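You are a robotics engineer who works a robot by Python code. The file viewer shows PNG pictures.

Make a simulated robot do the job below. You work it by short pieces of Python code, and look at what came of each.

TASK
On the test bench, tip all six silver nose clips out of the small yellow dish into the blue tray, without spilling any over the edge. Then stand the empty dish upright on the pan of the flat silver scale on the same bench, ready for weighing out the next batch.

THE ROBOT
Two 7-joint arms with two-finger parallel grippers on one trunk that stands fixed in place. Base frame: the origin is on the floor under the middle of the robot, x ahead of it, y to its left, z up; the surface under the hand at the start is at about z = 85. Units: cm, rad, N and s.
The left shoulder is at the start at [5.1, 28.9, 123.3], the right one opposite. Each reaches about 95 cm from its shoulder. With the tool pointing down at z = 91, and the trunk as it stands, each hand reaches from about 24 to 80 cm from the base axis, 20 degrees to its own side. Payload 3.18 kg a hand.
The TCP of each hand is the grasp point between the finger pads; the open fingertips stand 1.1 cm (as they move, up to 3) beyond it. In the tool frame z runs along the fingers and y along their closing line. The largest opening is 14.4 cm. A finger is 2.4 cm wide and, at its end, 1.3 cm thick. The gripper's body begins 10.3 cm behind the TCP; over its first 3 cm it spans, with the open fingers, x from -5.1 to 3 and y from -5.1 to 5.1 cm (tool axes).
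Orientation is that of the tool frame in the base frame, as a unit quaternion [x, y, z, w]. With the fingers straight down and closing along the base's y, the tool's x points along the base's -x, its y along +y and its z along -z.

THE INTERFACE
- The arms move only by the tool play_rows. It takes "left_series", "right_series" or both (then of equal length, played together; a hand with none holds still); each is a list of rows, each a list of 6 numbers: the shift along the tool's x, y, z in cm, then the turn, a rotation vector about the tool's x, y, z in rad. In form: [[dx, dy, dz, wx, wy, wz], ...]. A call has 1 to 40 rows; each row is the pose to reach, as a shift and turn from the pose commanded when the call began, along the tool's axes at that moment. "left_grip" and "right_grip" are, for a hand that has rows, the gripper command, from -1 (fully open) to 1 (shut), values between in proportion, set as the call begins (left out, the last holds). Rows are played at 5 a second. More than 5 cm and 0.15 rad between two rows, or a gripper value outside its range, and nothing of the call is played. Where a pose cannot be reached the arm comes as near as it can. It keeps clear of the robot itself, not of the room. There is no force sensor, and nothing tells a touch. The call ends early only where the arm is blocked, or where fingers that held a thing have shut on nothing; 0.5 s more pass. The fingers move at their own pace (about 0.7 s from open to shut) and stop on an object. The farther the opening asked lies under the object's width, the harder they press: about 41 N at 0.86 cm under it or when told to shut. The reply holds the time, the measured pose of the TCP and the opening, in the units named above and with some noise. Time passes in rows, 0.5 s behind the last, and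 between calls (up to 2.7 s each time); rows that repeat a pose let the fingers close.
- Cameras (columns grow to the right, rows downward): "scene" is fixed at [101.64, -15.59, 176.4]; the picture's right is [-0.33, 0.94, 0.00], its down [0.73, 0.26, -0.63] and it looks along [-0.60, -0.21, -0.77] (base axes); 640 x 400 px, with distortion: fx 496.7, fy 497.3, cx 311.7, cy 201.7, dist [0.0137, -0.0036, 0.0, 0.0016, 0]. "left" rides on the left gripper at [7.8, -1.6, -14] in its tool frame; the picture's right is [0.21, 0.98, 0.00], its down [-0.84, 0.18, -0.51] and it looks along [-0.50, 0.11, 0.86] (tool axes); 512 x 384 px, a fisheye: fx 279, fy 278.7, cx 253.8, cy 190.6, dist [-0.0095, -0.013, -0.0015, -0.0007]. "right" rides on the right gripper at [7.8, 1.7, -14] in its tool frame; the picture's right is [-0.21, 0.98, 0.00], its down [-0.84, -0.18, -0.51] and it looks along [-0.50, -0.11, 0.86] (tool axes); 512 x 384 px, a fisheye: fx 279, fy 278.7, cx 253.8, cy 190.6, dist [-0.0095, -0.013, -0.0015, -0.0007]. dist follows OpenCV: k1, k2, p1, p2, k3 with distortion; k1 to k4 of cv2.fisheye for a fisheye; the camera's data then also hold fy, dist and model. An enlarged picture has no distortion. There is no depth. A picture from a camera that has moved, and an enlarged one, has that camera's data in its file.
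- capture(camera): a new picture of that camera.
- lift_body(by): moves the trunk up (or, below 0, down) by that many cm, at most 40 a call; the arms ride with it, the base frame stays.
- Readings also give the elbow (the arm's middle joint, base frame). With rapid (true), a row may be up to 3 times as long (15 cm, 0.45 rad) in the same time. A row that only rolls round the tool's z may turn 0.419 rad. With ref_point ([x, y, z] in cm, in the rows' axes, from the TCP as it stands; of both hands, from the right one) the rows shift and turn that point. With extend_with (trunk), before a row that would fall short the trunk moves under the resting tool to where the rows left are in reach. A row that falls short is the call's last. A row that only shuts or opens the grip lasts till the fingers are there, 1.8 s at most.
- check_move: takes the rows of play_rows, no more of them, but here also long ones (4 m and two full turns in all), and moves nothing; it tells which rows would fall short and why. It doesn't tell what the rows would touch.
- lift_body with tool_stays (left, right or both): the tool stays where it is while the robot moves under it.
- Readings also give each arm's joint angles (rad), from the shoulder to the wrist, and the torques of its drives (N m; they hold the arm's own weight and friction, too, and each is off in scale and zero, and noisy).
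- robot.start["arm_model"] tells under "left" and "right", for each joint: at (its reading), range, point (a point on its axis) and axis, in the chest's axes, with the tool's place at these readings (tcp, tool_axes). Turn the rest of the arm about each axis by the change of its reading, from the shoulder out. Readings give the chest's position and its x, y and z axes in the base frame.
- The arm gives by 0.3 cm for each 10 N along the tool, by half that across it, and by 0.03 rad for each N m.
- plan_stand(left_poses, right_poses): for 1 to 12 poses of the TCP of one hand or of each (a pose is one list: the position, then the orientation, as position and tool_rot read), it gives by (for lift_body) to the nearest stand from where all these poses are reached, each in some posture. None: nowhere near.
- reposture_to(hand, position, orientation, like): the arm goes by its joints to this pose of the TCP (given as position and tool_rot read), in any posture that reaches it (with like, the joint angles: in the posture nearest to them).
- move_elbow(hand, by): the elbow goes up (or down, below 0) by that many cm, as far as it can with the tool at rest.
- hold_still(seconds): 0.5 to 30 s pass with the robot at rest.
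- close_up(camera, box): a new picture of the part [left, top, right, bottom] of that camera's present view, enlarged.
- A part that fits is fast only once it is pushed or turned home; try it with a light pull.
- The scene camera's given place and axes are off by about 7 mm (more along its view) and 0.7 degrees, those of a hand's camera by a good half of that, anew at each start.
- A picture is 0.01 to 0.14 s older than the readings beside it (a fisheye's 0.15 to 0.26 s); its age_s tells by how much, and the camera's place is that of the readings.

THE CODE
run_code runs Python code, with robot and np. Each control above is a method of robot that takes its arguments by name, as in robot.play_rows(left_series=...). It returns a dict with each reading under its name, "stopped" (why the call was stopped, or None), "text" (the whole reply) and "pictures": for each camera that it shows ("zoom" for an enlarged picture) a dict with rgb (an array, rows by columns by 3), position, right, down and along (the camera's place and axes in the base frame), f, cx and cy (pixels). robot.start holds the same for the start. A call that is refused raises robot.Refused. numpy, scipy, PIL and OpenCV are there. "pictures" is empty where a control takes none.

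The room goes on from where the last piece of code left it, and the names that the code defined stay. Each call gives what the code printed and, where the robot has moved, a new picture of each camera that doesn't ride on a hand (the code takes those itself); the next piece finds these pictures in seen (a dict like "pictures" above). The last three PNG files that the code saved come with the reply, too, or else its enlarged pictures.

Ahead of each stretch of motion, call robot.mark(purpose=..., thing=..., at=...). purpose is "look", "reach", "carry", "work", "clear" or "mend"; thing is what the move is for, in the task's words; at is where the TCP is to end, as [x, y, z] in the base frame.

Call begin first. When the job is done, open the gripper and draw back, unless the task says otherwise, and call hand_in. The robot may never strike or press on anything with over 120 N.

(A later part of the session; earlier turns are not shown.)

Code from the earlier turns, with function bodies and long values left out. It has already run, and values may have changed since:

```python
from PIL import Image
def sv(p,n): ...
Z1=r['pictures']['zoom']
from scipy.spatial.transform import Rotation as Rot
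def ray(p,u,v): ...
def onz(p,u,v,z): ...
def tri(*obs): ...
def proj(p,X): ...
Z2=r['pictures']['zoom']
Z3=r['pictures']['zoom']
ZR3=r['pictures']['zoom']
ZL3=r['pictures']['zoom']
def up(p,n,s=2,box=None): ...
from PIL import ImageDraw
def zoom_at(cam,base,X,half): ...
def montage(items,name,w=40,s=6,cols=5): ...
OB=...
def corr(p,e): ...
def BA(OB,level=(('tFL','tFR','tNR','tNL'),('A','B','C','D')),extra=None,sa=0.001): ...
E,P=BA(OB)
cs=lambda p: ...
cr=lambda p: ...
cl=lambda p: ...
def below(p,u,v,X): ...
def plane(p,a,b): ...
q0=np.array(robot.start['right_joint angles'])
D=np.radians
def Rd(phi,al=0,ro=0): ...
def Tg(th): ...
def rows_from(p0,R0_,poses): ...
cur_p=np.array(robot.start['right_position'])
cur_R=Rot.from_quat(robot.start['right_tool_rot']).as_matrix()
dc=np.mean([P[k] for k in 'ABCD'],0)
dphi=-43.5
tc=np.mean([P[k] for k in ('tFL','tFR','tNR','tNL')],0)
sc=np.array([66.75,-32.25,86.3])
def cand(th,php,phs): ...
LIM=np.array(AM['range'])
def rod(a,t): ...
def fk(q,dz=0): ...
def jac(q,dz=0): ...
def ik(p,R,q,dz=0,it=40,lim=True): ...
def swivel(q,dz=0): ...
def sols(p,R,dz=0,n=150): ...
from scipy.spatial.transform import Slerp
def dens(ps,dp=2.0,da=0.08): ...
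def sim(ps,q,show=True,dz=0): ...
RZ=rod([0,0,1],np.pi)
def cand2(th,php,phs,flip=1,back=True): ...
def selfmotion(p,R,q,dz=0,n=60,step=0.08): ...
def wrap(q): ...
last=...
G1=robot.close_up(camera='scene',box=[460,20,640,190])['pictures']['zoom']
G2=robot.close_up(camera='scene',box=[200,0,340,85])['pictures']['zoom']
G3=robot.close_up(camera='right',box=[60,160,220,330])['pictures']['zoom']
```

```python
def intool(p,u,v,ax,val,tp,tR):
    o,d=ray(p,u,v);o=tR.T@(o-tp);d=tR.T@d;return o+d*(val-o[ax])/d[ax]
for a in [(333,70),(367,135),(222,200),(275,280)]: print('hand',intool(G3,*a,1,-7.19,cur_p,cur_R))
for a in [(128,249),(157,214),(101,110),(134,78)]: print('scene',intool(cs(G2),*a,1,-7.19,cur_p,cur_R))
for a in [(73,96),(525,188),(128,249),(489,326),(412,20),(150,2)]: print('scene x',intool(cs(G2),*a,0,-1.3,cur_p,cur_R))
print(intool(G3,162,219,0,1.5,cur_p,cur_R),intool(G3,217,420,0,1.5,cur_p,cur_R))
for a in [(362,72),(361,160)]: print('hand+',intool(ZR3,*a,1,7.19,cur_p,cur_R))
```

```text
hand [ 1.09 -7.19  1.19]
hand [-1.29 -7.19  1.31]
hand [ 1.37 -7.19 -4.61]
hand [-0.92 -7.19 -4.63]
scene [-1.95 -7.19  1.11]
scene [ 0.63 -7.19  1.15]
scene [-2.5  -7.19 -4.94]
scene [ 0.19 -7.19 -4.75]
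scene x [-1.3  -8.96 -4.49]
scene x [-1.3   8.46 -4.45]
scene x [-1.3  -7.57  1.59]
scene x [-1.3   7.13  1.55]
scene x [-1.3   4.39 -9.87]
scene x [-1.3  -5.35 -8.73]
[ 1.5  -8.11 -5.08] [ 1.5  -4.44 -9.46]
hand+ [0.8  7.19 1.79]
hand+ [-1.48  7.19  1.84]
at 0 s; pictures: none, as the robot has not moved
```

```python
from scipy.interpolate import CubicSpline,PchipInterpolator
from scipy.spatial.transform import RotationSpline
TH=45; G=Tg(TH)@RZ; g=np.array([-2.6,0,2.85]); lip=np.array([6.4,0,2.35])
UU=np.array([np.cos(D(43.3)),np.sin(D(43.3)),0]); VV=np.array([UU[1],-UU[0],0]); UP=np.array([0,0,1.])
def at(o,R): return o+R@g,R@G
def T(u,v,z): return np.array([tc[0],tc[1],0])+u*UU+v*VV+z*UP
def keyposes():
    K={}
    K['pre']=[at(dc+9*UP,Rd(dphi))]
    K['grasp']=[at(dc,Rd(dphi))]
    K['carry']=[at(dc+4*UP,Rd(dphi)),at(dc+8.5*UP-1.5*VV,Rd(dphi)),(T(2,8,98),Rd(-48,2)@G),(T(4,0,97.5),Rd(-62,12)@G)]
    K['pour']=[(T(5,-1.5,97.8),Rd(-88,32)@G),(T(4.5,-1,98.2),Rd(-114,55)@G),(T(3,0,98.5),Rd(-132,80)@G),(T(1.5,0,99),Rd(-137,105)@G),(T(0.5,0,101.3),Rd(-137,130)@G)]
    Rend=Rd(45.3)@G; Rs=K['pour'][-1][1]
    def mid(f): 
        R=rod(np.cross(UP,UU),D(40)*f)@Rs@rod([0,0,1],-np.pi*f); return R
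    K['back']=[(T(9,1,102.5),mid(.3)),(T(20,-1,101),mid(.62)),(T(29,-3.5,97),mid(.9)),at(sc+4*UP,Rd(45.3)),at(sc,Rd(45.3))]
    return K
K=keyposes(); allp=sum(K.values(),[])
print((sc-tc)@UU,(sc-tc)@VV,(dc-tc)@UU,(dc-tc)@VV)
print(robot.check_move(right_series=rows_from(cur_p,cur_R,allp))['text'])
Q=sim([(cur_p,cur_R)]+allp,q0)
for p,R in allp:
    Rdish=R@G.T;o=p-Rdish@g;L=o+Rdish@lip;cam=p+R@[7.8,1.7,-14]
    cn=np.array([o+Rdish@[x,y,z] for x in(-6.4,6.4) for y in(-5.4,5.4) for z in(0,2.35)])
    f=lambda X:np.array([(X-tc)@UU,(X-tc)@VV,X[2]])
    print('lip',f(L),'cam',f(cam),'minz',cn[:,2].min().round(1))
```

```text
34.819554735468635 -5.104733557572823 -5.555784646841646 19.471384202087602
right hand would fall short: row 14, 15, 16 (row 14: joint 5, 7 at its end (1 is at the shoulder); short by 4.7 cm and 2.461 rad; another posture of the arm reaches the last pose; with extend_with the robot looks for a place from which the rows are in reach)
   [ 0.28  2.26  0.14  1.95 -1.48  2.08  2.81] sw 69 e 0.0 elb [  2. -57. 147.] wr [ 33. -46. 153.]
   [-0.33  1.93 -0.27  1.74 -2.55  0.74  1.47] sw 51 e 0.0 elb [ 12. -63. 134.] wr [ 39. -64. 114.]
   [-0.82  1.81  0.12  1.64 -2.78  0.75  1.6 ] sw 52 e 0.0 elb [ 14. -64. 127.] wr [ 39. -64. 105.]
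   [-0.52  1.79 -0.07  1.7  -2.68  0.8   1.43] sw 57 e 0.0 elb [ 12. -64. 128.] wr [ 39. -64. 109.]
   [-0.23  1.88 -0.33  1.8  -2.61  0.82  1.43] sw 55 e 0.0 elb [ 10. -64. 132.] wr [ 38. -63. 114.]
   [-0.45  1.99 -0.02  2.02 -2.65  1.16  1.55] sw 56 e 0.0 elb [ 14. -62. 135.] wr [ 40. -52. 116.]
   [-0.56  2.09  0.16  2.11 -2.4   1.38  1.68] sw 55 e 0.0 elb [ 18. -60. 137.] wr [ 41. -45. 119.]
   [-0.65  2.05  0.36  1.85 -1.93  1.48  1.65] sw 61 e 0.0 elb [ 18. -61. 135.] wr [ 47. -50. 122.]
   [-0.61  1.8   0.43  1.69 -1.69  1.5   1.73] sw 75 e 0.001 elb [ 13. -64. 129.] wr [ 46. -60. 123.]
   [-0.45  1.32  0.58  1.68 -1.77  1.55  1.78] sw 104 e 0.0 elb [  4. -64. 115.] wr [ 37. -68. 119.]
   [-0.41  0.98  0.72  1.63 -1.63  1.53  1.58] sw 121 e 0.0 elb [ -0. -60. 105.] wr [ 30. -74. 112.]
   [-0.29  0.79  0.74  1.47 -1.4   1.62  1.29] sw 132 e 0.0 elb [  0. -56. 100.] wr [ 27. -77. 103.]
   [-0.14  0.89  0.56  1.61 -1.58  1.45  0.68] sw 131 e 0.001 elb [  4. -58. 101.] wr [ 35. -71. 110.]
   [ 0.12  0.99  0.15  1.74 -1.8   1.26  0.09] sw 125 e 0.001 elb [ 10. -60. 104.] wr [ 43. -60. 113.]
   [ 0.5   0.97 -0.35  1.72 -2.06  1.25 -0.5 ] sw 120 e 0.001 elb [ 18. -58. 106.] wr [ 50. -50. 113.]
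   [ 0.61  0.91 -0.52  1.65 -2.12  1.25 -0.81] sw 120 e 0.001 elb [ 21. -57. 105.] wr [ 52. -47. 111.]
   [ 0.55  0.88 -0.52  1.6  -2.11  1.18 -0.84] sw 119 e 0.0 elb [ 20. -56. 104.] wr [ 52. -47. 107.]
 maxerr 0.001 travel [3.42 2.43 3.6  1.93 3.65 2.76 4.73] maxstep 0.15 margin [0.33 0.3  1.82 0.4  0.08 0.78 0.19]
lip [-5.2  25.86 95.95] cam [ -7.64  12.59 111.86] minz 93.6
lip [-5.2  25.86 86.95] cam [ -7.64  12.59 102.86] minz 84.6
lip [-5.2  25.86 90.95] cam [ -7.64  12.59 106.86] minz 88.6
lip [-5.2  24.36 95.45] cam [ -7.64  11.09 111.36] minz 93.1
lip [ 1.8  16.97 97.19] cam [  0.39   4.12 113.56] minz 94.8
lip [ 1.7   8.39 95.14] cam [  2.65  -1.49 113.49] minz 92.8
lip [ 0.14  4.03 92.61] cam [  0.79   0.72 113.2 ] minz 90.6
lip [ 0.12  0.83 90.54] cam [ -5.49   1.33 110.63] minz 89.2
lip [ 1.93  0.09 89.55] cam [-11.51  -0.51 105.49] minz 89.1
lip [ 4.31  0.01 90.44] cam [-14.52  -1.78  99.25] minz 90.4
lip [ 6.67  0.03 94.73] cam [-14.12  -1.78  94.75] minz 94.7
lip [14.37  5.9  97.16] cam [ -6.16   6.24 100.9 ] minz 93.0
lip [26.9   4.62 99.59] cam [  8.46   6.81 109.09] minz 93.9
lip [37.81 -1.61 96.91] cam [ 22.94   0.46 111.4 ] minz 92.8
lip [41.22 -5.33 92.65] cam [ 27.9   -3.16 108.56] minz 90.3
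lip [41.22 -5.33 88.65] cam [ 27.9   -3.16 104.56] minz 86.3
at 0 s; pictures: scene
```

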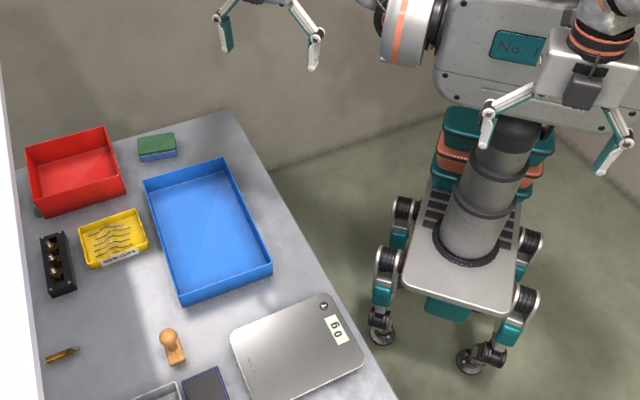

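```python
def rows_from(p0,R0_,poses):
    out=[];prev=np.zeros(3)
    for p,R in poses:
        w=Rot.from_matrix(R0_.T@R).as_rotvec();n=np.linalg.norm(w)
        if n>1e-6:
            w2=w*(n-2*np.pi)/n
            if np.linalg.norm(w2-prev)<np.linalg.norm(w-prev): w=w2
        prev=w;out.append([*map(float,R0_.T@(p-p0)),*map(float,w)])
    return out
TH=42; G=Tg(TH)@RZ; g=np.array([-2.4,0,2.9])
K=keyposes(); allp=sum(K.values(),[])
print(robot.check_move(right_series=rows_from(cur_p,cur_R,allp))['text'])
def smooth(ps,vp=3.0,va=0.13,ramp=(3,4)):
    Pp=np.array([p for p,_ in ps]);Rr=Rot.from_matrix([R for _,R in ps])
    def cost(Pp,Rr): return np.hypot(np.linalg.norm(np.diff(Pp,axis=0),axis=1)/vp,(Rr[:-1].inv()*Rr[1:]).magnitude()/va)
    t=np.r_[0,np.cumsum(cost(Pp,Rr))]
    fp=PchipInterpolator(t,Pp);qq=Rr.as_quat()
    for i in range(1,len(qq)):
        if qq[i]@qq[i-1]<0: qq[i]*=-1
    fq=PchipInterpolator(t,qq);fr=lambda x:Rot.from_quat(fq(x))
    tt=np.linspace(0,t[-1],600);s=np.r_[0,np.cumsum(cost(fp(tt),fr(tt)))]
    n=2
    while True:
        k=np.arange(n)+.5;v=np.minimum(1,np.minimum(k/ramp[0],(n-k)/ramp[1]))
        if v.sum()>=s[-1]: break
        n+=1
    x=np.interp(np.cumsum(v)/v.sum()*s[-1],s,tt)
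    return list(zip(fp(x),fr(x).as_matrix()))
pre=at(dc+8*UP,Rd(dphi))
Rm=Slerp([0,1],Rot.from_matrix([cur_R,pre[1]]))(0.8).as_matrix()
path=smooth([(cur_p,cur_R),(pre[0]+7*UP+0.13*(cur_p-pre[0])*[1,1,0],Rm),pre],vp=4.5,va=0.145)
print(len(path))
rows=rows_from(cur_p,cur_R,path)
print(np.linalg.norm(np.diff(np.array([[0]*6]+rows)[:,3:],axis=0),axis=1).max())
print(robot.check_move(right_series=rows_from(cur_p,cur_R,path[::2]+allp[1:]))['text'])
Q=sim([(cur_p,cur_R)]+path+allp[1:],q0,show=False)
```

```text
every row is in reach
24
0.1234182713543234
every row is in reach
 maxerr 0.001 travel [3.44 2.37 3.41 1.86 3.56 2.94 4.95] maxstep 0.14 margin [0.34 0.29 1.83 0.43 0.24 0.78 0.19]
at 0 s; pictures: scene
```

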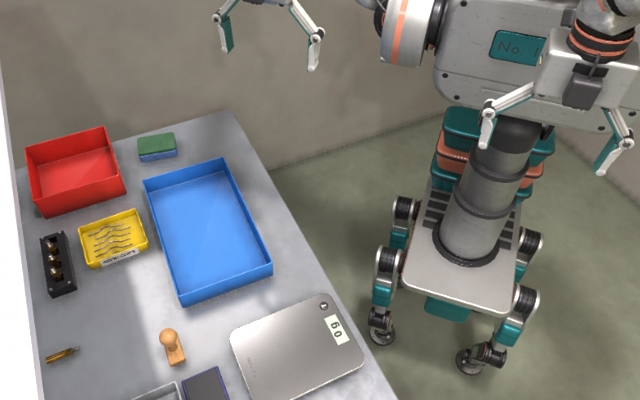

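```python
cmd=(cur_p.copy(),cur_R.copy())
def meas(r): return np.array(r['right_position']),Rot.from_quat(r['right_tool_rot']).as_matrix()
def play(path,grip=None):
    global cmd,last
    kw={} if grip is None else {'right_grip':grip}
    r=robot.play_rows(right_series=rows_from(*cmd,path),**kw); last=r
    cmd=path[-1]; p,R=meas(r)
    print('stopped',r['stopped'],'t',r['time_s'],'pos',p,'err',p-cmd[0],np.degrees(Rot.from_matrix(R@cmd[1].T).as_rotvec()),'w',r['right_width'])
    print(r['right_joint angles'],r['right_joint torques'],r['right_elbow'],r['chest position'])
    return r
robot.mark(purpose='reach',thing='small yellow dish',at=[float(x) for x in at(dc,Rd(dphi))[0]])
r=play(path,-0.84); print(r['text'])
R1=robot.capture(camera='right')['pictures']['right']; up(R1,'a.png',2)
Z6=robot.close_up(camera='scene',box=[20,40,380,300])['pictures']['zoom']; sv(Z6,'z6.png')
```

```text
stopped None t 5.4 pos [ 52.51 -76.3   95.44] err [ 0.03 -0.13 -0.06] [-0.24 -0.09 -0.22] w 13.28
[-0.377, 1.888, -0.187, 1.691, -2.44, 0.768, 1.311] [10.57, 19.29, 9.28, -3.67, -0.95, -0.12, 0.06] [11.92, -63.45, 132.2] [3.09, 0.03, 123.26]
time_s: 5.4
left_position: [41.93, -1.06, 127.3]
left_tool_rot: [0.0, 1.0, 0.0, 0.0]
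left_width: 14.41
left_joint angles: [2.236, 0.143, -1.557, 1.492, -1.656, 2.126, -2.47]
left_joint torques: [17.81, 4.12, 10.52, -4.84, 0.07, -0.24, -0.25]
left_elbow: [34.08, 31.01, 145.73]
right_position: [52.51, -76.3, 95.44]
right_tool_rot: [0.866, -0.347, 0.334, 0.135]
right_width: 13.28
right_joint angles: [-0.377, 1.888, -0.187, 1.691, -2.44, 0.768, 1.311]
right_joint torques: [10.57, 19.29, 9.28, -3.67, -0.95, -0.12, 0.06]
right_elbow: [11.92, -63.45, 132.2]
right joints allow a turn about the tool's z of: [2.094, -5.585]
trunk travel left (down, up): [-31.2, 5.7]
chest position: [3.09, 0.03, 123.26]
chest axes: [[1.0, 0.0, -0.0056], [0.0, 1.0, 0.0001], [0.0056, -0.0001, 1.0]]
at 5 s; pictures: scene, a.png, z6.png
```

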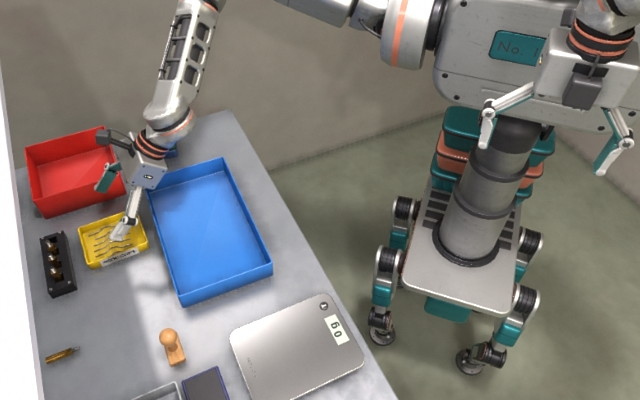

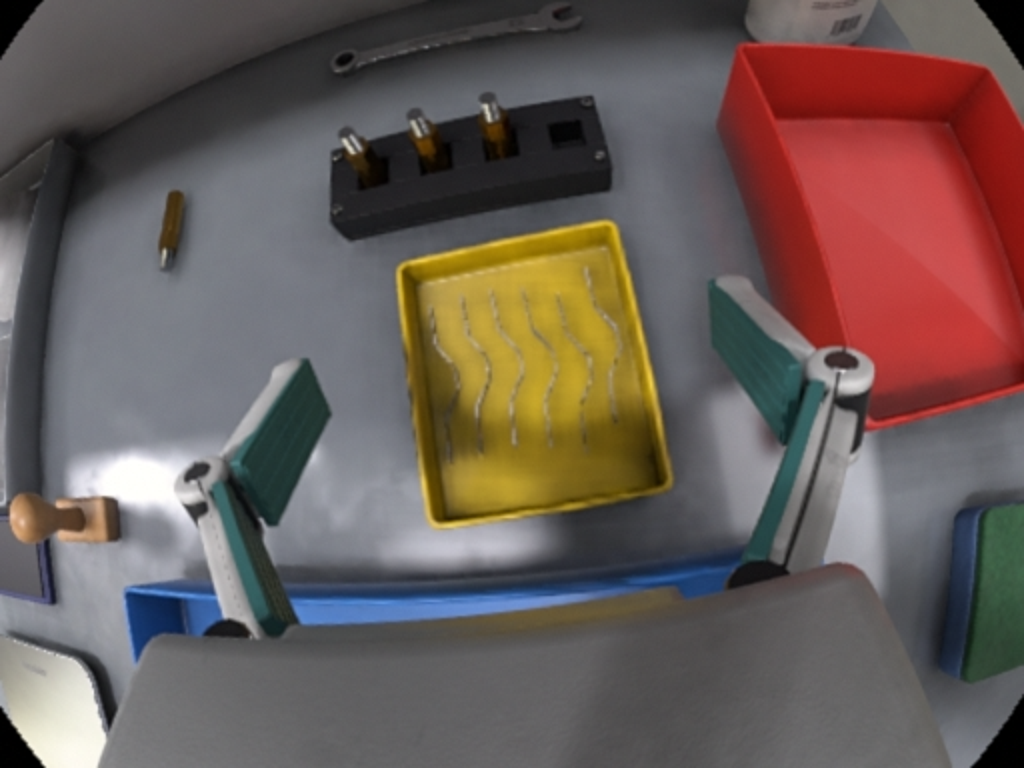

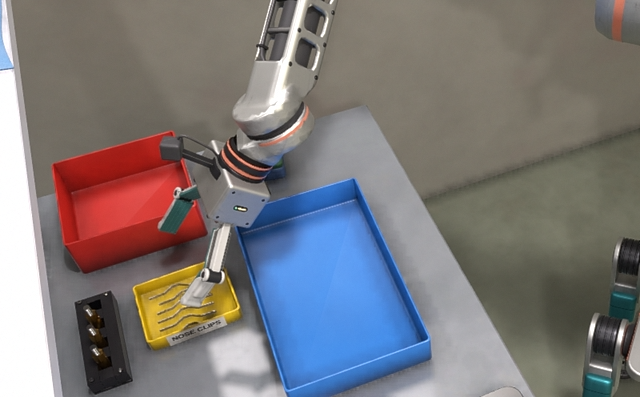

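```python
ZR5=robot.close_up(camera='right',box=[170,90,360,280])['pictures']['zoom']; sv(ZR5,'zr5.png')
it=[(k,ZR5,*proj(cr(ZR5),P[k])[0]) for k in 'ABCD']+[(k,R1,*proj(cr(R1),P[k])[0]) for k in ('tNL','knob')]
montage(it,'m.png',cols=3,s=8)
Z7=robot.close_up(camera='scene',box=[70,100,230,260])['pictures']['zoom']; sv(Z7,'z7.png')
```

```text
at 5 s; pictures: zr5.png, m.png, z7.png
```

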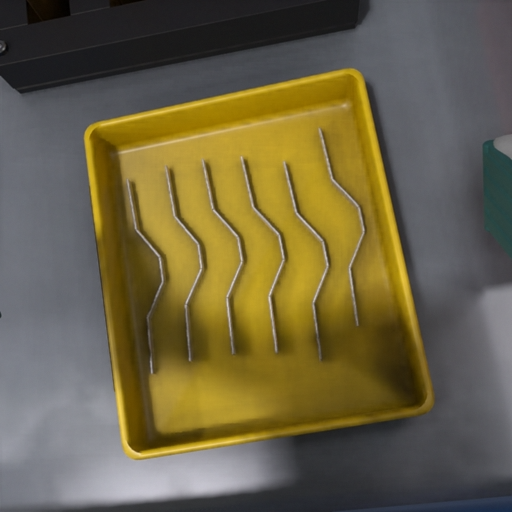

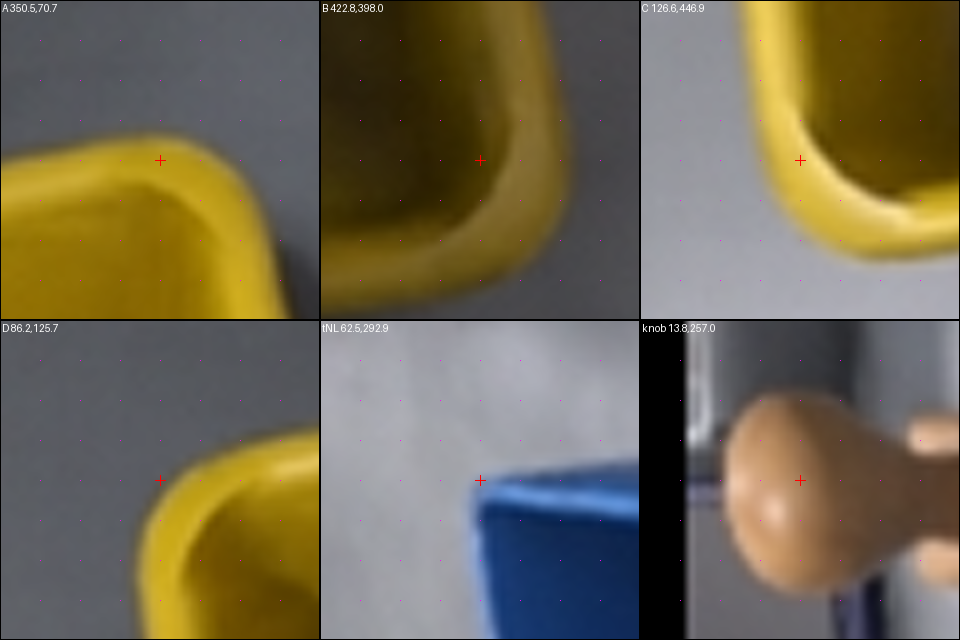

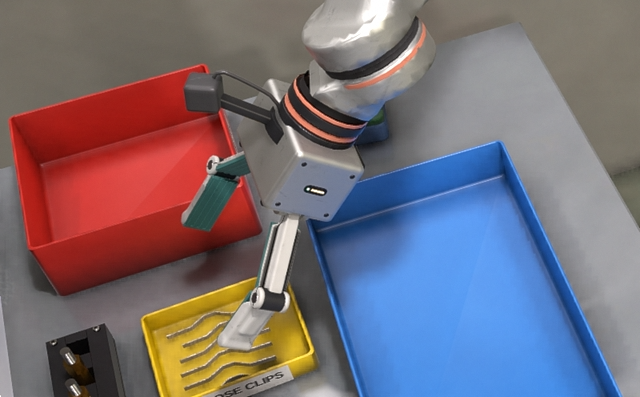

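```python
p1,Rm1=meas(last)
F1=robot.close_up(camera='right',box=[80,165,190,275])['pictures']['zoom']; sv(F1,'f1.png')
F2=robot.close_up(camera='right',box=[335,120,445,230])['pictures']['zoom']; sv(F2,'f2.png')
F3=robot.close_up(camera='scene',box=[80,160,160,250])['pictures']['zoom']; sv(F3,'f3.png')
for sy in(-1,1):
  for sx in (1,-1):
    X=p1+Rm1@[1.2*sx,6.64*sy,1.55]; print(sx,sy,proj(cr(F1 if sy<0 else F2),X),proj(cs(F3),X))
```

```text
1 -1 [[366.29  85.81]] [[273.02 325.46]]
-1 -1 [[415.65 192.57]] [[322.13 332.2 ]]
1 1 [[ 69.59 143.94]] [[212.91 130.19]]
-1 1 [[ 72.5  262.48]] [[259.61 139.61]]
at 5 s; pictures: f1.png, f2.png, f3.png
```

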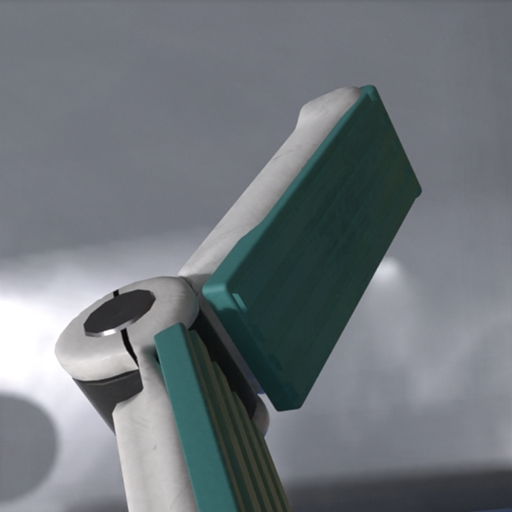

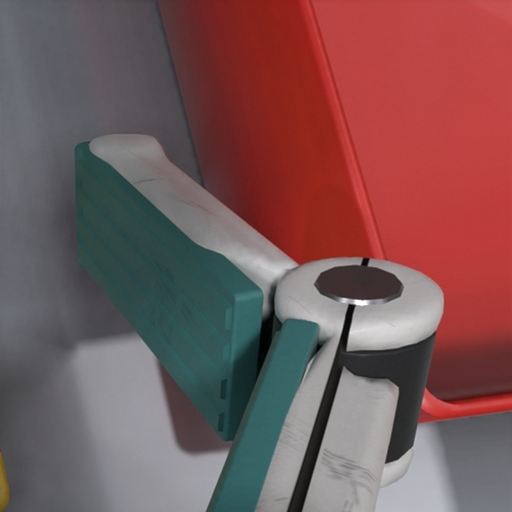

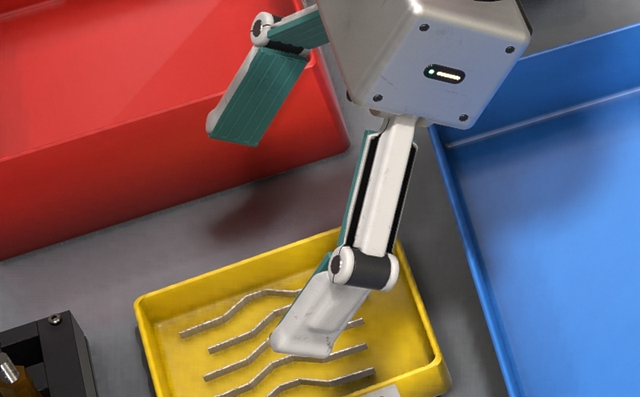

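```python
OB2={k:list(v) for k,v in OB.items()}
for k,a in dict(A=(355.7,73.2),B=(428,407.5),C=(129,454),D=(88.7,128.2)).items(): OB2[k].append(('r',ZR5,*a))
OB2['tNL'].append(('r',R1,62.5,294.2)); OB2['knob'].append(('r',R1,14,258.6))
def extra(E,P):
    r=[]
    def ob(p,c,u,v,X,s):
        o,d=ray(corr(p,E[c]),u,v); r.extend(np.cross(d,X-o)/s)
    for p,c,u,v,X in [(F1,'r',373,84,[1.2,-6.64,1.55]),(F1,'r',423,193,[-1.2,-6.64,1.55]),(F2,'r',75,144,[1.2,6.64,1.55]),(F2,'r',76,262,[-1.2,6.64,1.55]),(F3,'s',210,137,[1.2,6.64,1.55]),(F3,'s',256,147,[-1.2,6.64,1.55])]:
        ob(p,c,u,v,p1+Rm1@X,0.1)
    for p,c,u,v,X in [(G3,'r',334,69,[1.2,-7.19,1.1]),(G3,'r',368,135,[-1.2,-7.19,1.1]),(G2,'s',128,250,[-1.2,-7.19,1.1]),(G2,'s',157,214,[1.2,-7.19,1.1]),(G2,'s',488,328,[-1.2,7.19,1.1])]:
        ob(p,c,u,v,cur_p+cur_R@X,0.12)
    return r
E,P=BA(OB2,extra=extra,sa=0.0015)
dc=np.mean([P[k] for k in 'ABCD'],0); tc=np.mean([P[k] for k in ('tFL','tFR','tNR','tNL')],0); print(dc,tc)
for a,b in ['BA','BC','CD','AD']:
    d=P[b]-P[a]; print(a,b,np.linalg.norm(d),np.degrees(np.arctan2(d[1],d[0])))
print('dish bottom',below(cs(Z1),449,256,P['C']),below(cs(Z1),192,350,P['D']))
print('tray bottom',below(cs(Z3),555,301,P['tNR']),below(cs(Z3),367,371,P['tNL']),below(cl(ZL3),295,155,P['tNR']))
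for a,b in [((181,201),(320,128)),((339,147),(358,326)),((209,217),(285,162)),((367,161),(321,360)),((211,293),(167,168)),((374,237),(190,360))]:
    print('clip top',tri((cs(Z1),*a),(cr(ZR5),*b)))
up(Z1,'a.png',3,(120,60,480,370))
```

```text
cost 15.446465995034345
s [ 0.32 -0.64 -0.16] [ 0.63  0.55 -0.19]
r [-0.11  0.03 -0.3 ] [ 0.01 -0.09 -0.03]
l [-0.08  0.03  0.21] [-0.23 -0.15 -0.03]
tFL [ 39.15 -78.28  89.64] [0.09 0.12 0.11]
tFR [ 25.89 -64.28  89.65] [0.08 0.11 0.11]
tNR [ 50.25 -41.26  89.64] [0.09 0.08 0.11]
tNL [ 63.67 -55.44  89.64] [0.08 0.07 0.1 ]
T [ 54.57 -28.24  86.61] [0.12 0.1  0.19]
A [ 54.85 -85.8   87.19] [0.06 0.09 0.13]
B [ 45.82 -77.17  87.2 ] [0.05 0.06 0.12]
C [ 53.06 -69.6   87.2 ] [0.05 0.05 0.12]
D [ 62.14 -78.24  87.19] [0.08 0.06 0.12]
knob [ 72.31 -52.48  90.95] [0.1  0.08 0.11]
[ 53.97 -77.7   87.2 ] [ 44.74 -59.81  89.64]
B A 12.484759389221713 -43.66985393455071
B C 10.478383598876036 46.308533792986836
C D 12.533075957746014 -43.56489500874976
A D 10.501470912303414 46.04506769336063
dish bottom (array([ 53.07, -69.61,  84.86]), np.float64(0.014066765849363788)) (array([ 62.23, -78.29,  85.14]), np.float64(0.10823562660945135))
tray bottom (array([ 50.18, -41.12,  84.89]), np.float64(0.15381109584835218)) (array([ 63.68, -55.45,  84.89]), np.float64(0.011344210358073457)) (array([ 50.49, -41.15,  84.87]), np.float64(0.2640276996500596))
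clip top (array([ 55.06, -83.8 ,  85.62]), [0.01, 0.01])
clip top (array([ 49.31, -78.24,  85.49]), [0.01, 0.01])
clip top (array([ 55.39, -81.91,  85.54]), [0.01, 0.01])
clip top (array([ 49.65, -76.37,  85.52]), [0.04, 0.04])
clip top (array([ 59.25, -79.05,  85.52]), [0.07, 0.07])
clip top (array([ 53.66, -73.41,  85.49]), [0.01, 0.01])
at 5 s; pictures: a.png
```

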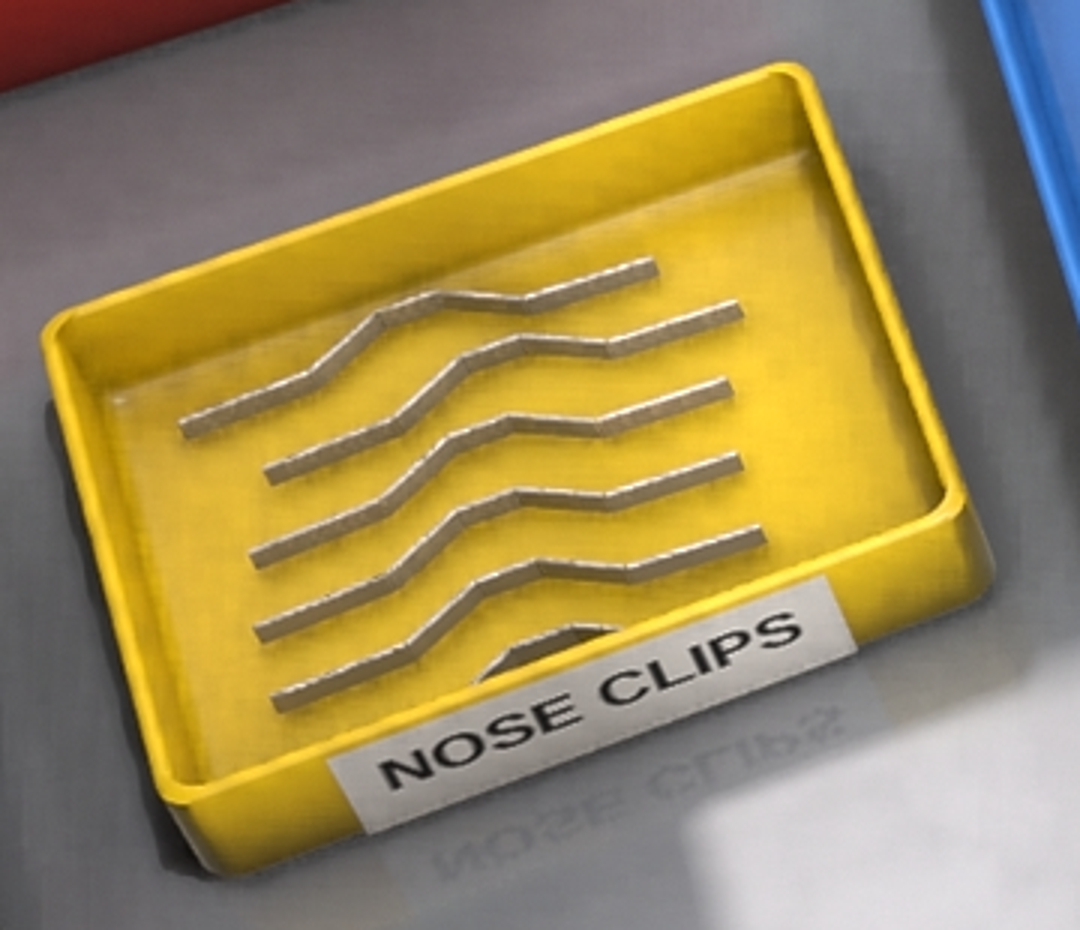

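```python
ZB=84.8; dc[2]=ZB; dphi=-43.7; g=np.array([-2.4,0,2.88]); lip=np.array([6.5,0,2.5])
gp=at(dc,Rd(dphi))
robot.mark(purpose='reach',thing='small yellow dish',at=[float(x) for x in gp[0]])
r=play(smooth([cmd,gp],vp=2.0,ramp=(2,4)))
if r['stopped'] is None and np.linalg.norm(meas(r)[0]-gp[0])<0.35:
    r=play([gp],-0.41)
R2=robot.capture(camera='right')['pictures']['right']; up(R2,'a.png',2)
Z8=robot.close_up(camera='scene',box=[50,170,210,280])['pictures']['zoom']; sv(Z8,'z8.png')
```

```text
stopped None t 7.2 pos [ 52.42 -76.3   87.52] err [ 0.19 -0.26 -0.16] [-0.2  -0.1  -0.12] w 13.28
[-0.817, 1.817, 0.133, 1.614, -2.639, 0.724, 1.494] [11.2, 14.46, 8.8, -2.78, -0.9, -0.04, 0.09] [13.97, -64.21, 127.6] [3.12, 0.06, 123.33]
at 7 s; pictures: scene, a.png, z8.png
```

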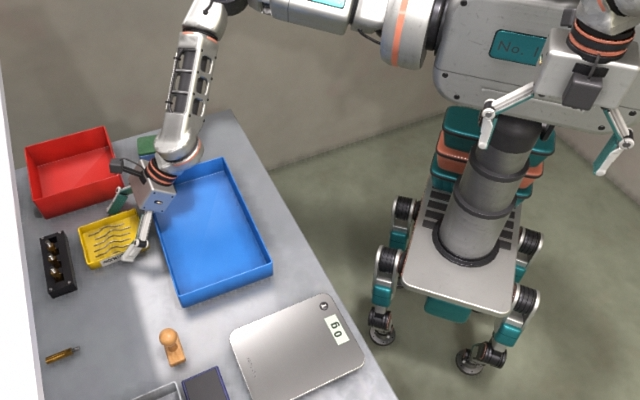

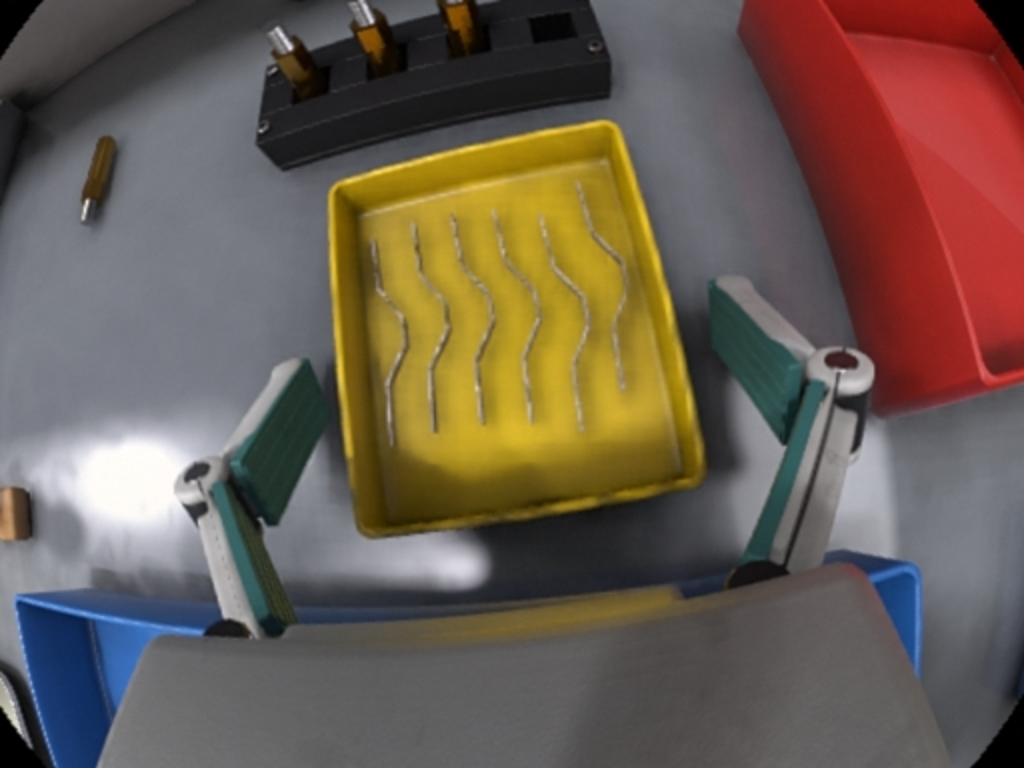

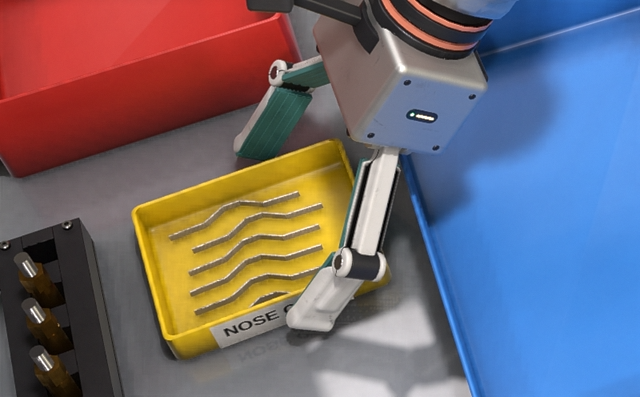

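```python
r=play([cmd],-0.41)
R3=robot.capture(camera='right')['pictures']['right']; up(R3,'a.png',2)
ZR6=robot.close_up(camera='right',box=[140,45,380,285])['pictures']['zoom']; sv(ZR6,'zr6.png')
Z8=robot.close_up(camera='scene',box=[50,170,210,280])['pictures']['zoom']; sv(Z8,'z8.png')
```

```text
stopped None t 8.5 pos [ 52.44 -76.29  87.55] err [ 0.21 -0.25 -0.13] [-0.14 -0.12  0.02] w 11.02
[-0.817, 1.815, 0.133, 1.614, -2.641, 0.723, 1.494] [11.83, 14.34, 8.22, -2.48, -0.74, 0.05, 0.0] [13.97, -64.21, 127.6] [3.12, 0.07, 123.33]
at 9 s; pictures: scene, a.png, zr6.png, z8.png
```

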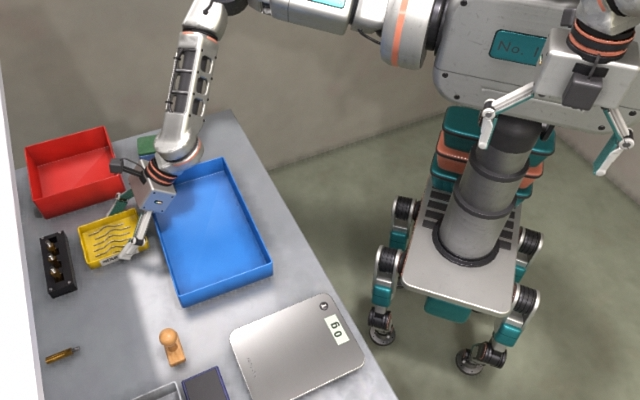

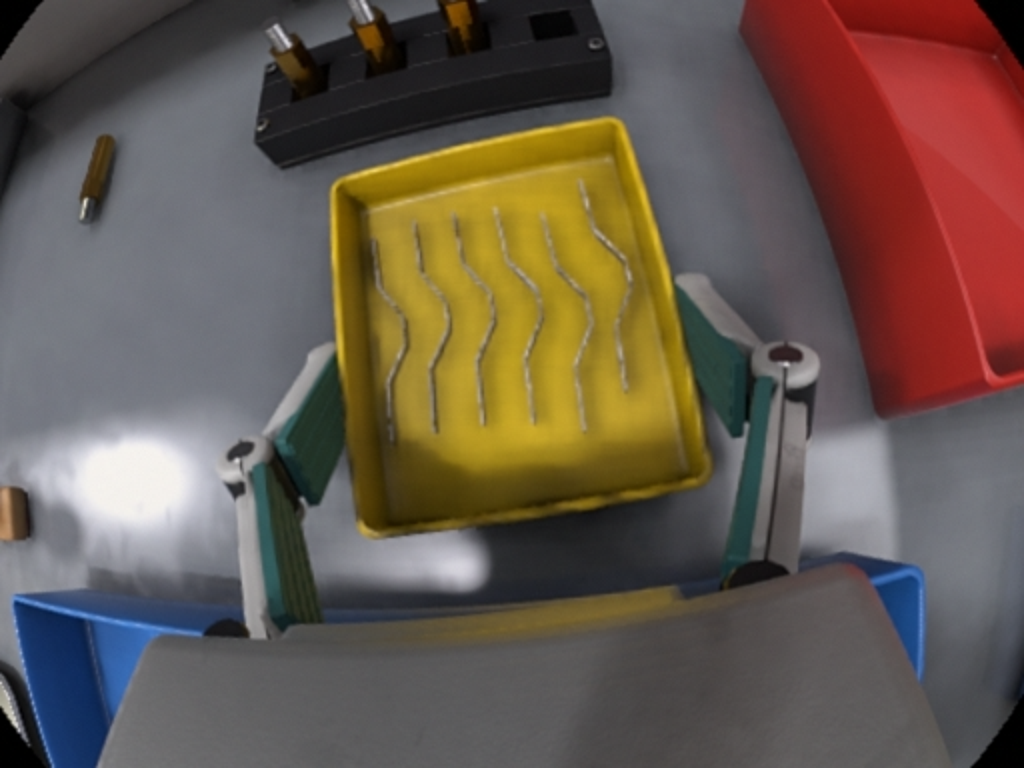

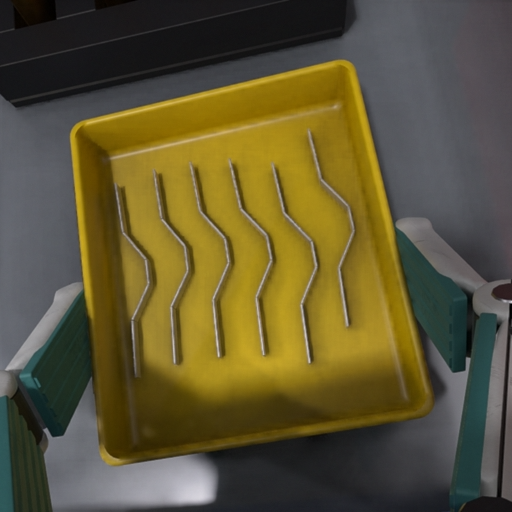

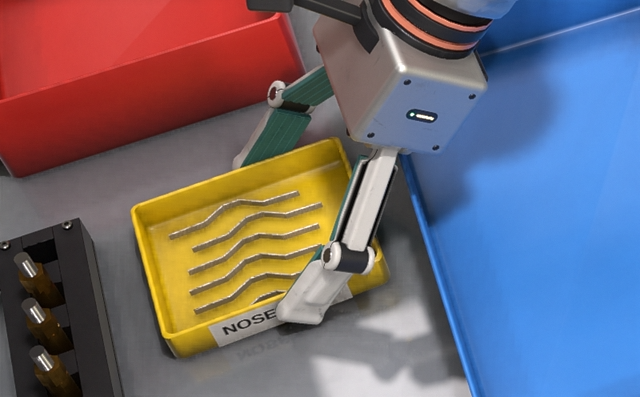

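```python
pg,Rg=meas(last); g=Rd(dphi).T@(pg-dc); g[1]=0; print(g)
cmd=(pg,cmd[1])
sc_c=np.mean([onz(cr(ZR3),*a,86.5) for a in [(310,92),(285,351)]]+[onz(cs(Z2),*a,86.5) for a in [(95,180),(560,277)]],0); print(sc_c)
SV=np.array([np.cos(D(-44.7)),np.sin(D(-44.7)),0]); sc=sc_c+2.4*SV
carry=[at(dc+4*UP,Rd(dphi)),at(dc+8.5*UP-1.5*VV,Rd(dphi)),(T(1,8,98),Rd(-48,1)@G),(T(4,0,97.6),Rd(-62,8)@G)]
pour=[(T(5,-1.5,97.8),Rd(-88,32)@G),(T(4.8,-1,98.1),Rd(-114,55)@G),(T(3.6,0,98.4),Rd(-133,80)@G),(T(2.5,0,98.6),Rd(-136.7,105)@G),(T(2.0,0,101.0),Rd(-136.7,130)@G)]
pc=smooth([cmd]+carry,vp=2.4,va=0.1,ramp=(4,4)); pp=smooth([carry[-1]]+pour,vp=2.0,va=0.085,ramp=(3,5))
print(len(pc),len(pp))
f=lambda X:np.array([(X-tc)@UU,(X-tc)@VV,X[2]])
def report(path):
  for p,R in path:
    Rdish=R@G.T;o=p-Rdish@g;L=o+Rdish@lip;cam=p+R@[8.5,1.8,-15.3]
    cn=np.array([f(o+Rdish@[x,y,z]) for x in(-6.5,6.5) for y in(-5.5,5.5) for z in(0,2.5)])
    print('tilt',round(np.degrees(np.arccos(np.clip(Rdish[2,2],-1,1)))),'lip',f(L),'cam',f(cam),'min',cn.min(0),'max',cn.max(0)[:2])
report(pc[::2]+pp[::2])
ck=robot.check_move(right_series=rows_from(*cmd,pc[::2]+pp[::2]+pp[-1:]))['text']; print(ck)
if ck.startswith('every'):
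    robot.mark(purpose='carry',thing='small yellow dish, over the blue tray',at=[float(x) for x in pc[-1][0]])
    r=play(pc)
    R4=robot.capture(camera='right')['pictures']['right']; up(R4,'a.png',2)
```

```text
[-2.08  0.    2.75]
[ 64.72 -30.46  86.5 ]
17 36
tilt 0 lip [-5.24 25.84 87.59] cam [ -7.69  13.45 104.9 ] min [-11.41  12.57  85.09] max [ 0.25 26.13]
tilt 0 lip [-5.22 25.85 89.94] cam [ -7.67  13.46 107.25] min [-11.39  12.58  87.44] max [ 0.27 26.14]
tilt 0 lip [-5.32 25.15 94.24] cam [ -7.77  12.76 111.55] min [-11.49  11.88  91.74] max [ 0.17 25.44]
tilt 0 lip [-3.63 22.27 96.85] cam [ -5.92   9.89 114.18] min [-9.65  9.05 94.34] max [ 1.87 22.49]
tilt 1 lip [-0.87 18.87 97.5 ] cam [ -2.75   6.54 114.93] min [-6.47  5.81 95.  ] max [ 4.63 18.91]
tilt 2 lip [ 1.44 15.35 97.52] cam [  0.17   3.23 115.15] min [-4.06  2.04 95.02] max [ 7.53 15.6 ]
tilt 4 lip [ 2.09 11.7  97.02] cam [  1.87   0.39 115.21] min [-3.35 -2.11 94.5 ] max [ 9.45 12.5 ]
tilt 7 lip [ 1.9   9.04 96.41] cam [  2.52  -1.39 115.11] min [-3.45 -5.09 93.92] max [10.34 10.32]
tilt 8 lip [ 1.77  8.16 96.16] cam [  2.66  -1.93 115.04] min [-3.54 -6.04 93.68] max [10.56  9.61]
tilt 9 lip [ 1.72  8.07 96.08] cam [  2.67  -1.84 115.05] min [-3.57 -6.15 93.61] max [10.63  9.58]
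tilt 13 lip [ 1.4   7.33 95.48] cam [  2.6   -1.12 115.13] min [-3.76 -6.99 93.03] max [11.17  9.25]
tilt 19 lip [ 0.97  6.13 94.6 ] cam [  2.12  -0.11 115.07] min [-3.92 -8.03 92.23] max [11.87  8.66]
tilt 26 lip [ 0.6   4.93 93.78] cam [  1.2    0.81 114.8 ] min [-3.93 -8.74 91.52] max [12.37  8.04]
tilt 32 lip [ 0.27  3.84 93.02] cam [ -0.17   1.63 114.33] min [-3.84 -9.04 90.9 ] max [12.57  7.48]
tilt 38 lip [ 0.04  2.89 92.35] cam [ -1.86   2.16 113.68] min [-3.57 -8.98 90.39] max [12.51  7.03]
tilt 44 lip [ 0.02  2.02 91.77] cam [ -3.66   2.3  112.87] min [-3.04 -8.68 89.98] max [12.24  6.59]
tilt 51 lip [ 0.21  1.23 91.23] cam [ -5.55   2.11 111.85] min [-2.25 -8.23 89.65] max [11.74  6.15]
tilt 58 lip [ 0.63  0.59 90.74] cam [ -7.53   1.64 110.52] min [-1.26 -7.69 89.4 ] max [10.99  5.75]
tilt 65 lip [ 1.09  0.25 90.34] cam [ -9.49   0.89 108.97] min [-0.23 -6.99 89.26] max [9.91 5.59]
tilt 73 lip [ 1.65  0.11 90.06] cam [-11.26  -0.   107.16] min [ 0.89 -6.26 89.28] max [8.62 5.56]
tilt 81 lip [ 2.45  0.08 89.9 ] cam [-12.74  -0.83 104.98] min [ 2.13 -5.67 89.5 ] max [7.29 5.57]
tilt 90 lip [ 3.4   0.04 89.89] cam [-13.98  -1.35 102.35] min [ 3.24 -5.51 89.88] max [6.02 5.57]
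tilt 100 lip [ 4.37  0.01 90.12] cam [-14.8   -1.67  99.54] min [ 2.16 -5.51 90.12] max [6.87 5.52]
tilt 109 lip [ 5.44  0.   90.72] cam [-15.01  -1.88  96.84] min [ 1.14 -5.5  90.72] max [7.83 5.52]
tilt 119 lip [ 6.49  0.01 92.12] cam [-14.68  -1.95  94.83] min [ 0.23 -5.5  92.1 ] max [8.72 5.53]
tilt 126 lip [ 7.28  0.01 93.64] cam [-14.07  -1.88  93.62] min [-0.37 -5.5  93.63] max [9.32 5.52]
tilt 130 lip [ 7.66  0.   94.48] cam [-13.65  -1.81  93.1 ] min [-0.62 -5.5  94.48] max [9.59 5.5 ]
every row is in reach
stopped stopped in row 9 (right hand): the held thing left the tool; the commanded pose is now the measured one t 10.7 pos [ 50.98 -69.16  97.77] err [  3.33 -12.09   0.17] [-6.39 -4.65 16.2 ] w 10.16
[-0.279, 1.951, -0.218, 1.936, -2.559, 0.988, 1.449] [10.25, 18.7, 9.2, -2.75, -0.84, 0.0, -0.04] [11.59, -63.22, 134.72] [3.13, 0.08, 123.28]
at 11 s; pictures: scene, a.png
```

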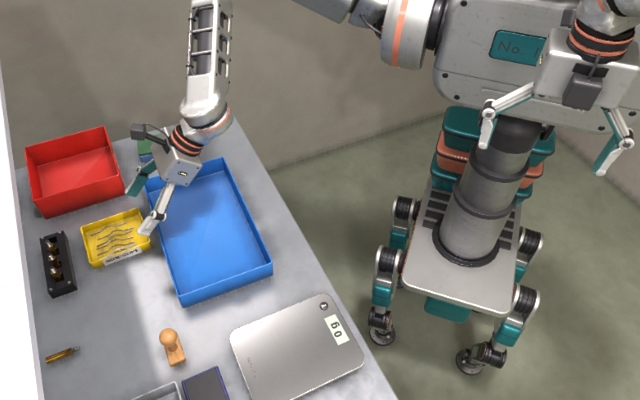

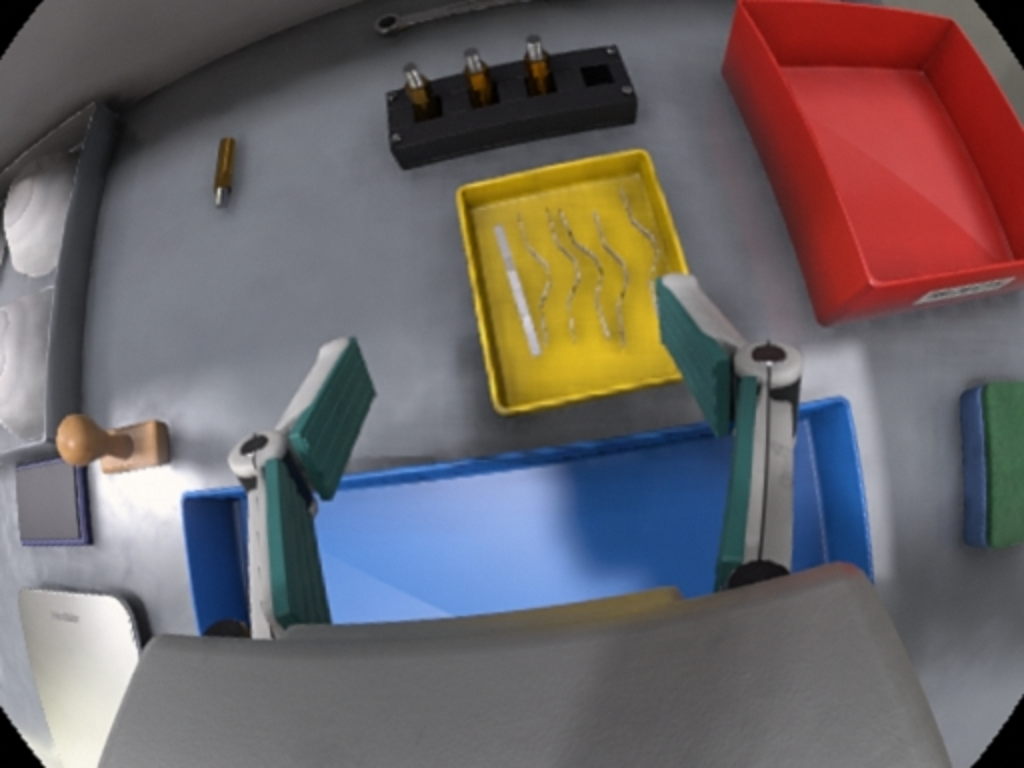

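```python
print(last['text'])
p4,R4m=meas(last); cmd=(p4,R4m)
ZR7=robot.close_up(camera='right',box=[210,60,370,220])['pictures']['zoom']; sv(ZR7,'zr7.png')
Z9=robot.close_up(camera='scene',box=[60,190,180,280])['pictures']['zoom']; sv(Z9,'z9.png')
def drawpads(p,tp,tR,w,zt,s=4,box=(90,120,430,330)):
    im=Image.fromarray(p['rgb']).crop(box); im=im.resize((im.width*s,im.height*s),Image.BICUBIC); d=ImageDraw.Draw(im)
    for sy in(-1,1):
        X=np.array([tp+tR@[x,sy*w/2,z] for x,z in[(1.2,zt),(-1.2,zt),(-1.2,zt-5.9),(1.2,zt-5.9),(1.2,zt)]])
        uv=(proj(cr(p),X)-box[:2]+.5)*s; d.line([tuple(a) for a in uv],fill=(255,0,255))
    return im
a=drawpads(R3,pg,Rg,11.02,2.25,3);b=drawpads(R4,p4,R4m,10.16,2.45,3)
M=Image.new('RGB',(a.width,a.height*2));M.paste(a,(0,0));M.paste(b,(0,a.height));M.save('m.png')
```

```text
time_s: 10.7
left_position: [41.94, -1.04, 127.28]
left_tool_rot: [0.0, 1.0, 0.0, 0.0]
left_width: 14.41
left_joint angles: [2.234, 0.143, -1.557, 1.494, -1.656, 2.126, -2.468]
left_joint torques: [17.37, 5.09, 10.92, -4.16, 0.11, -0.23, -0.2]
left_elbow: [33.8, 30.78, 145.41]
right_position: [50.98, -69.16, 97.77]
right_tool_rot: [0.86, -0.363, 0.329, 0.139]
right_width: 10.16
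right_joint angles: [-0.279, 1.951, -0.218, 1.936, -2.559, 0.988, 1.449]
right_joint torques: [10.25, 18.7, 9.2, -2.75, -0.84, 0.0, -0.04]
right_elbow: [11.59, -63.22, 134.72]
right joints allow a turn about the tool's z of: [1.92, -5.585]
trunk travel left (down, up): [-31.2, 5.7]
chest position: [3.13, 0.08, 123.28]
chest axes: [[1.0, -0.0001, -0.0055], [0.0001, 1.0, -0.0001], [0.0055, 0.0001, 1.0]]
stopped in row 9 (right hand): the held thing left the tool; the commanded pose is now the measured one
at 11 s; pictures: zr7.png, z9.png, m.png
```

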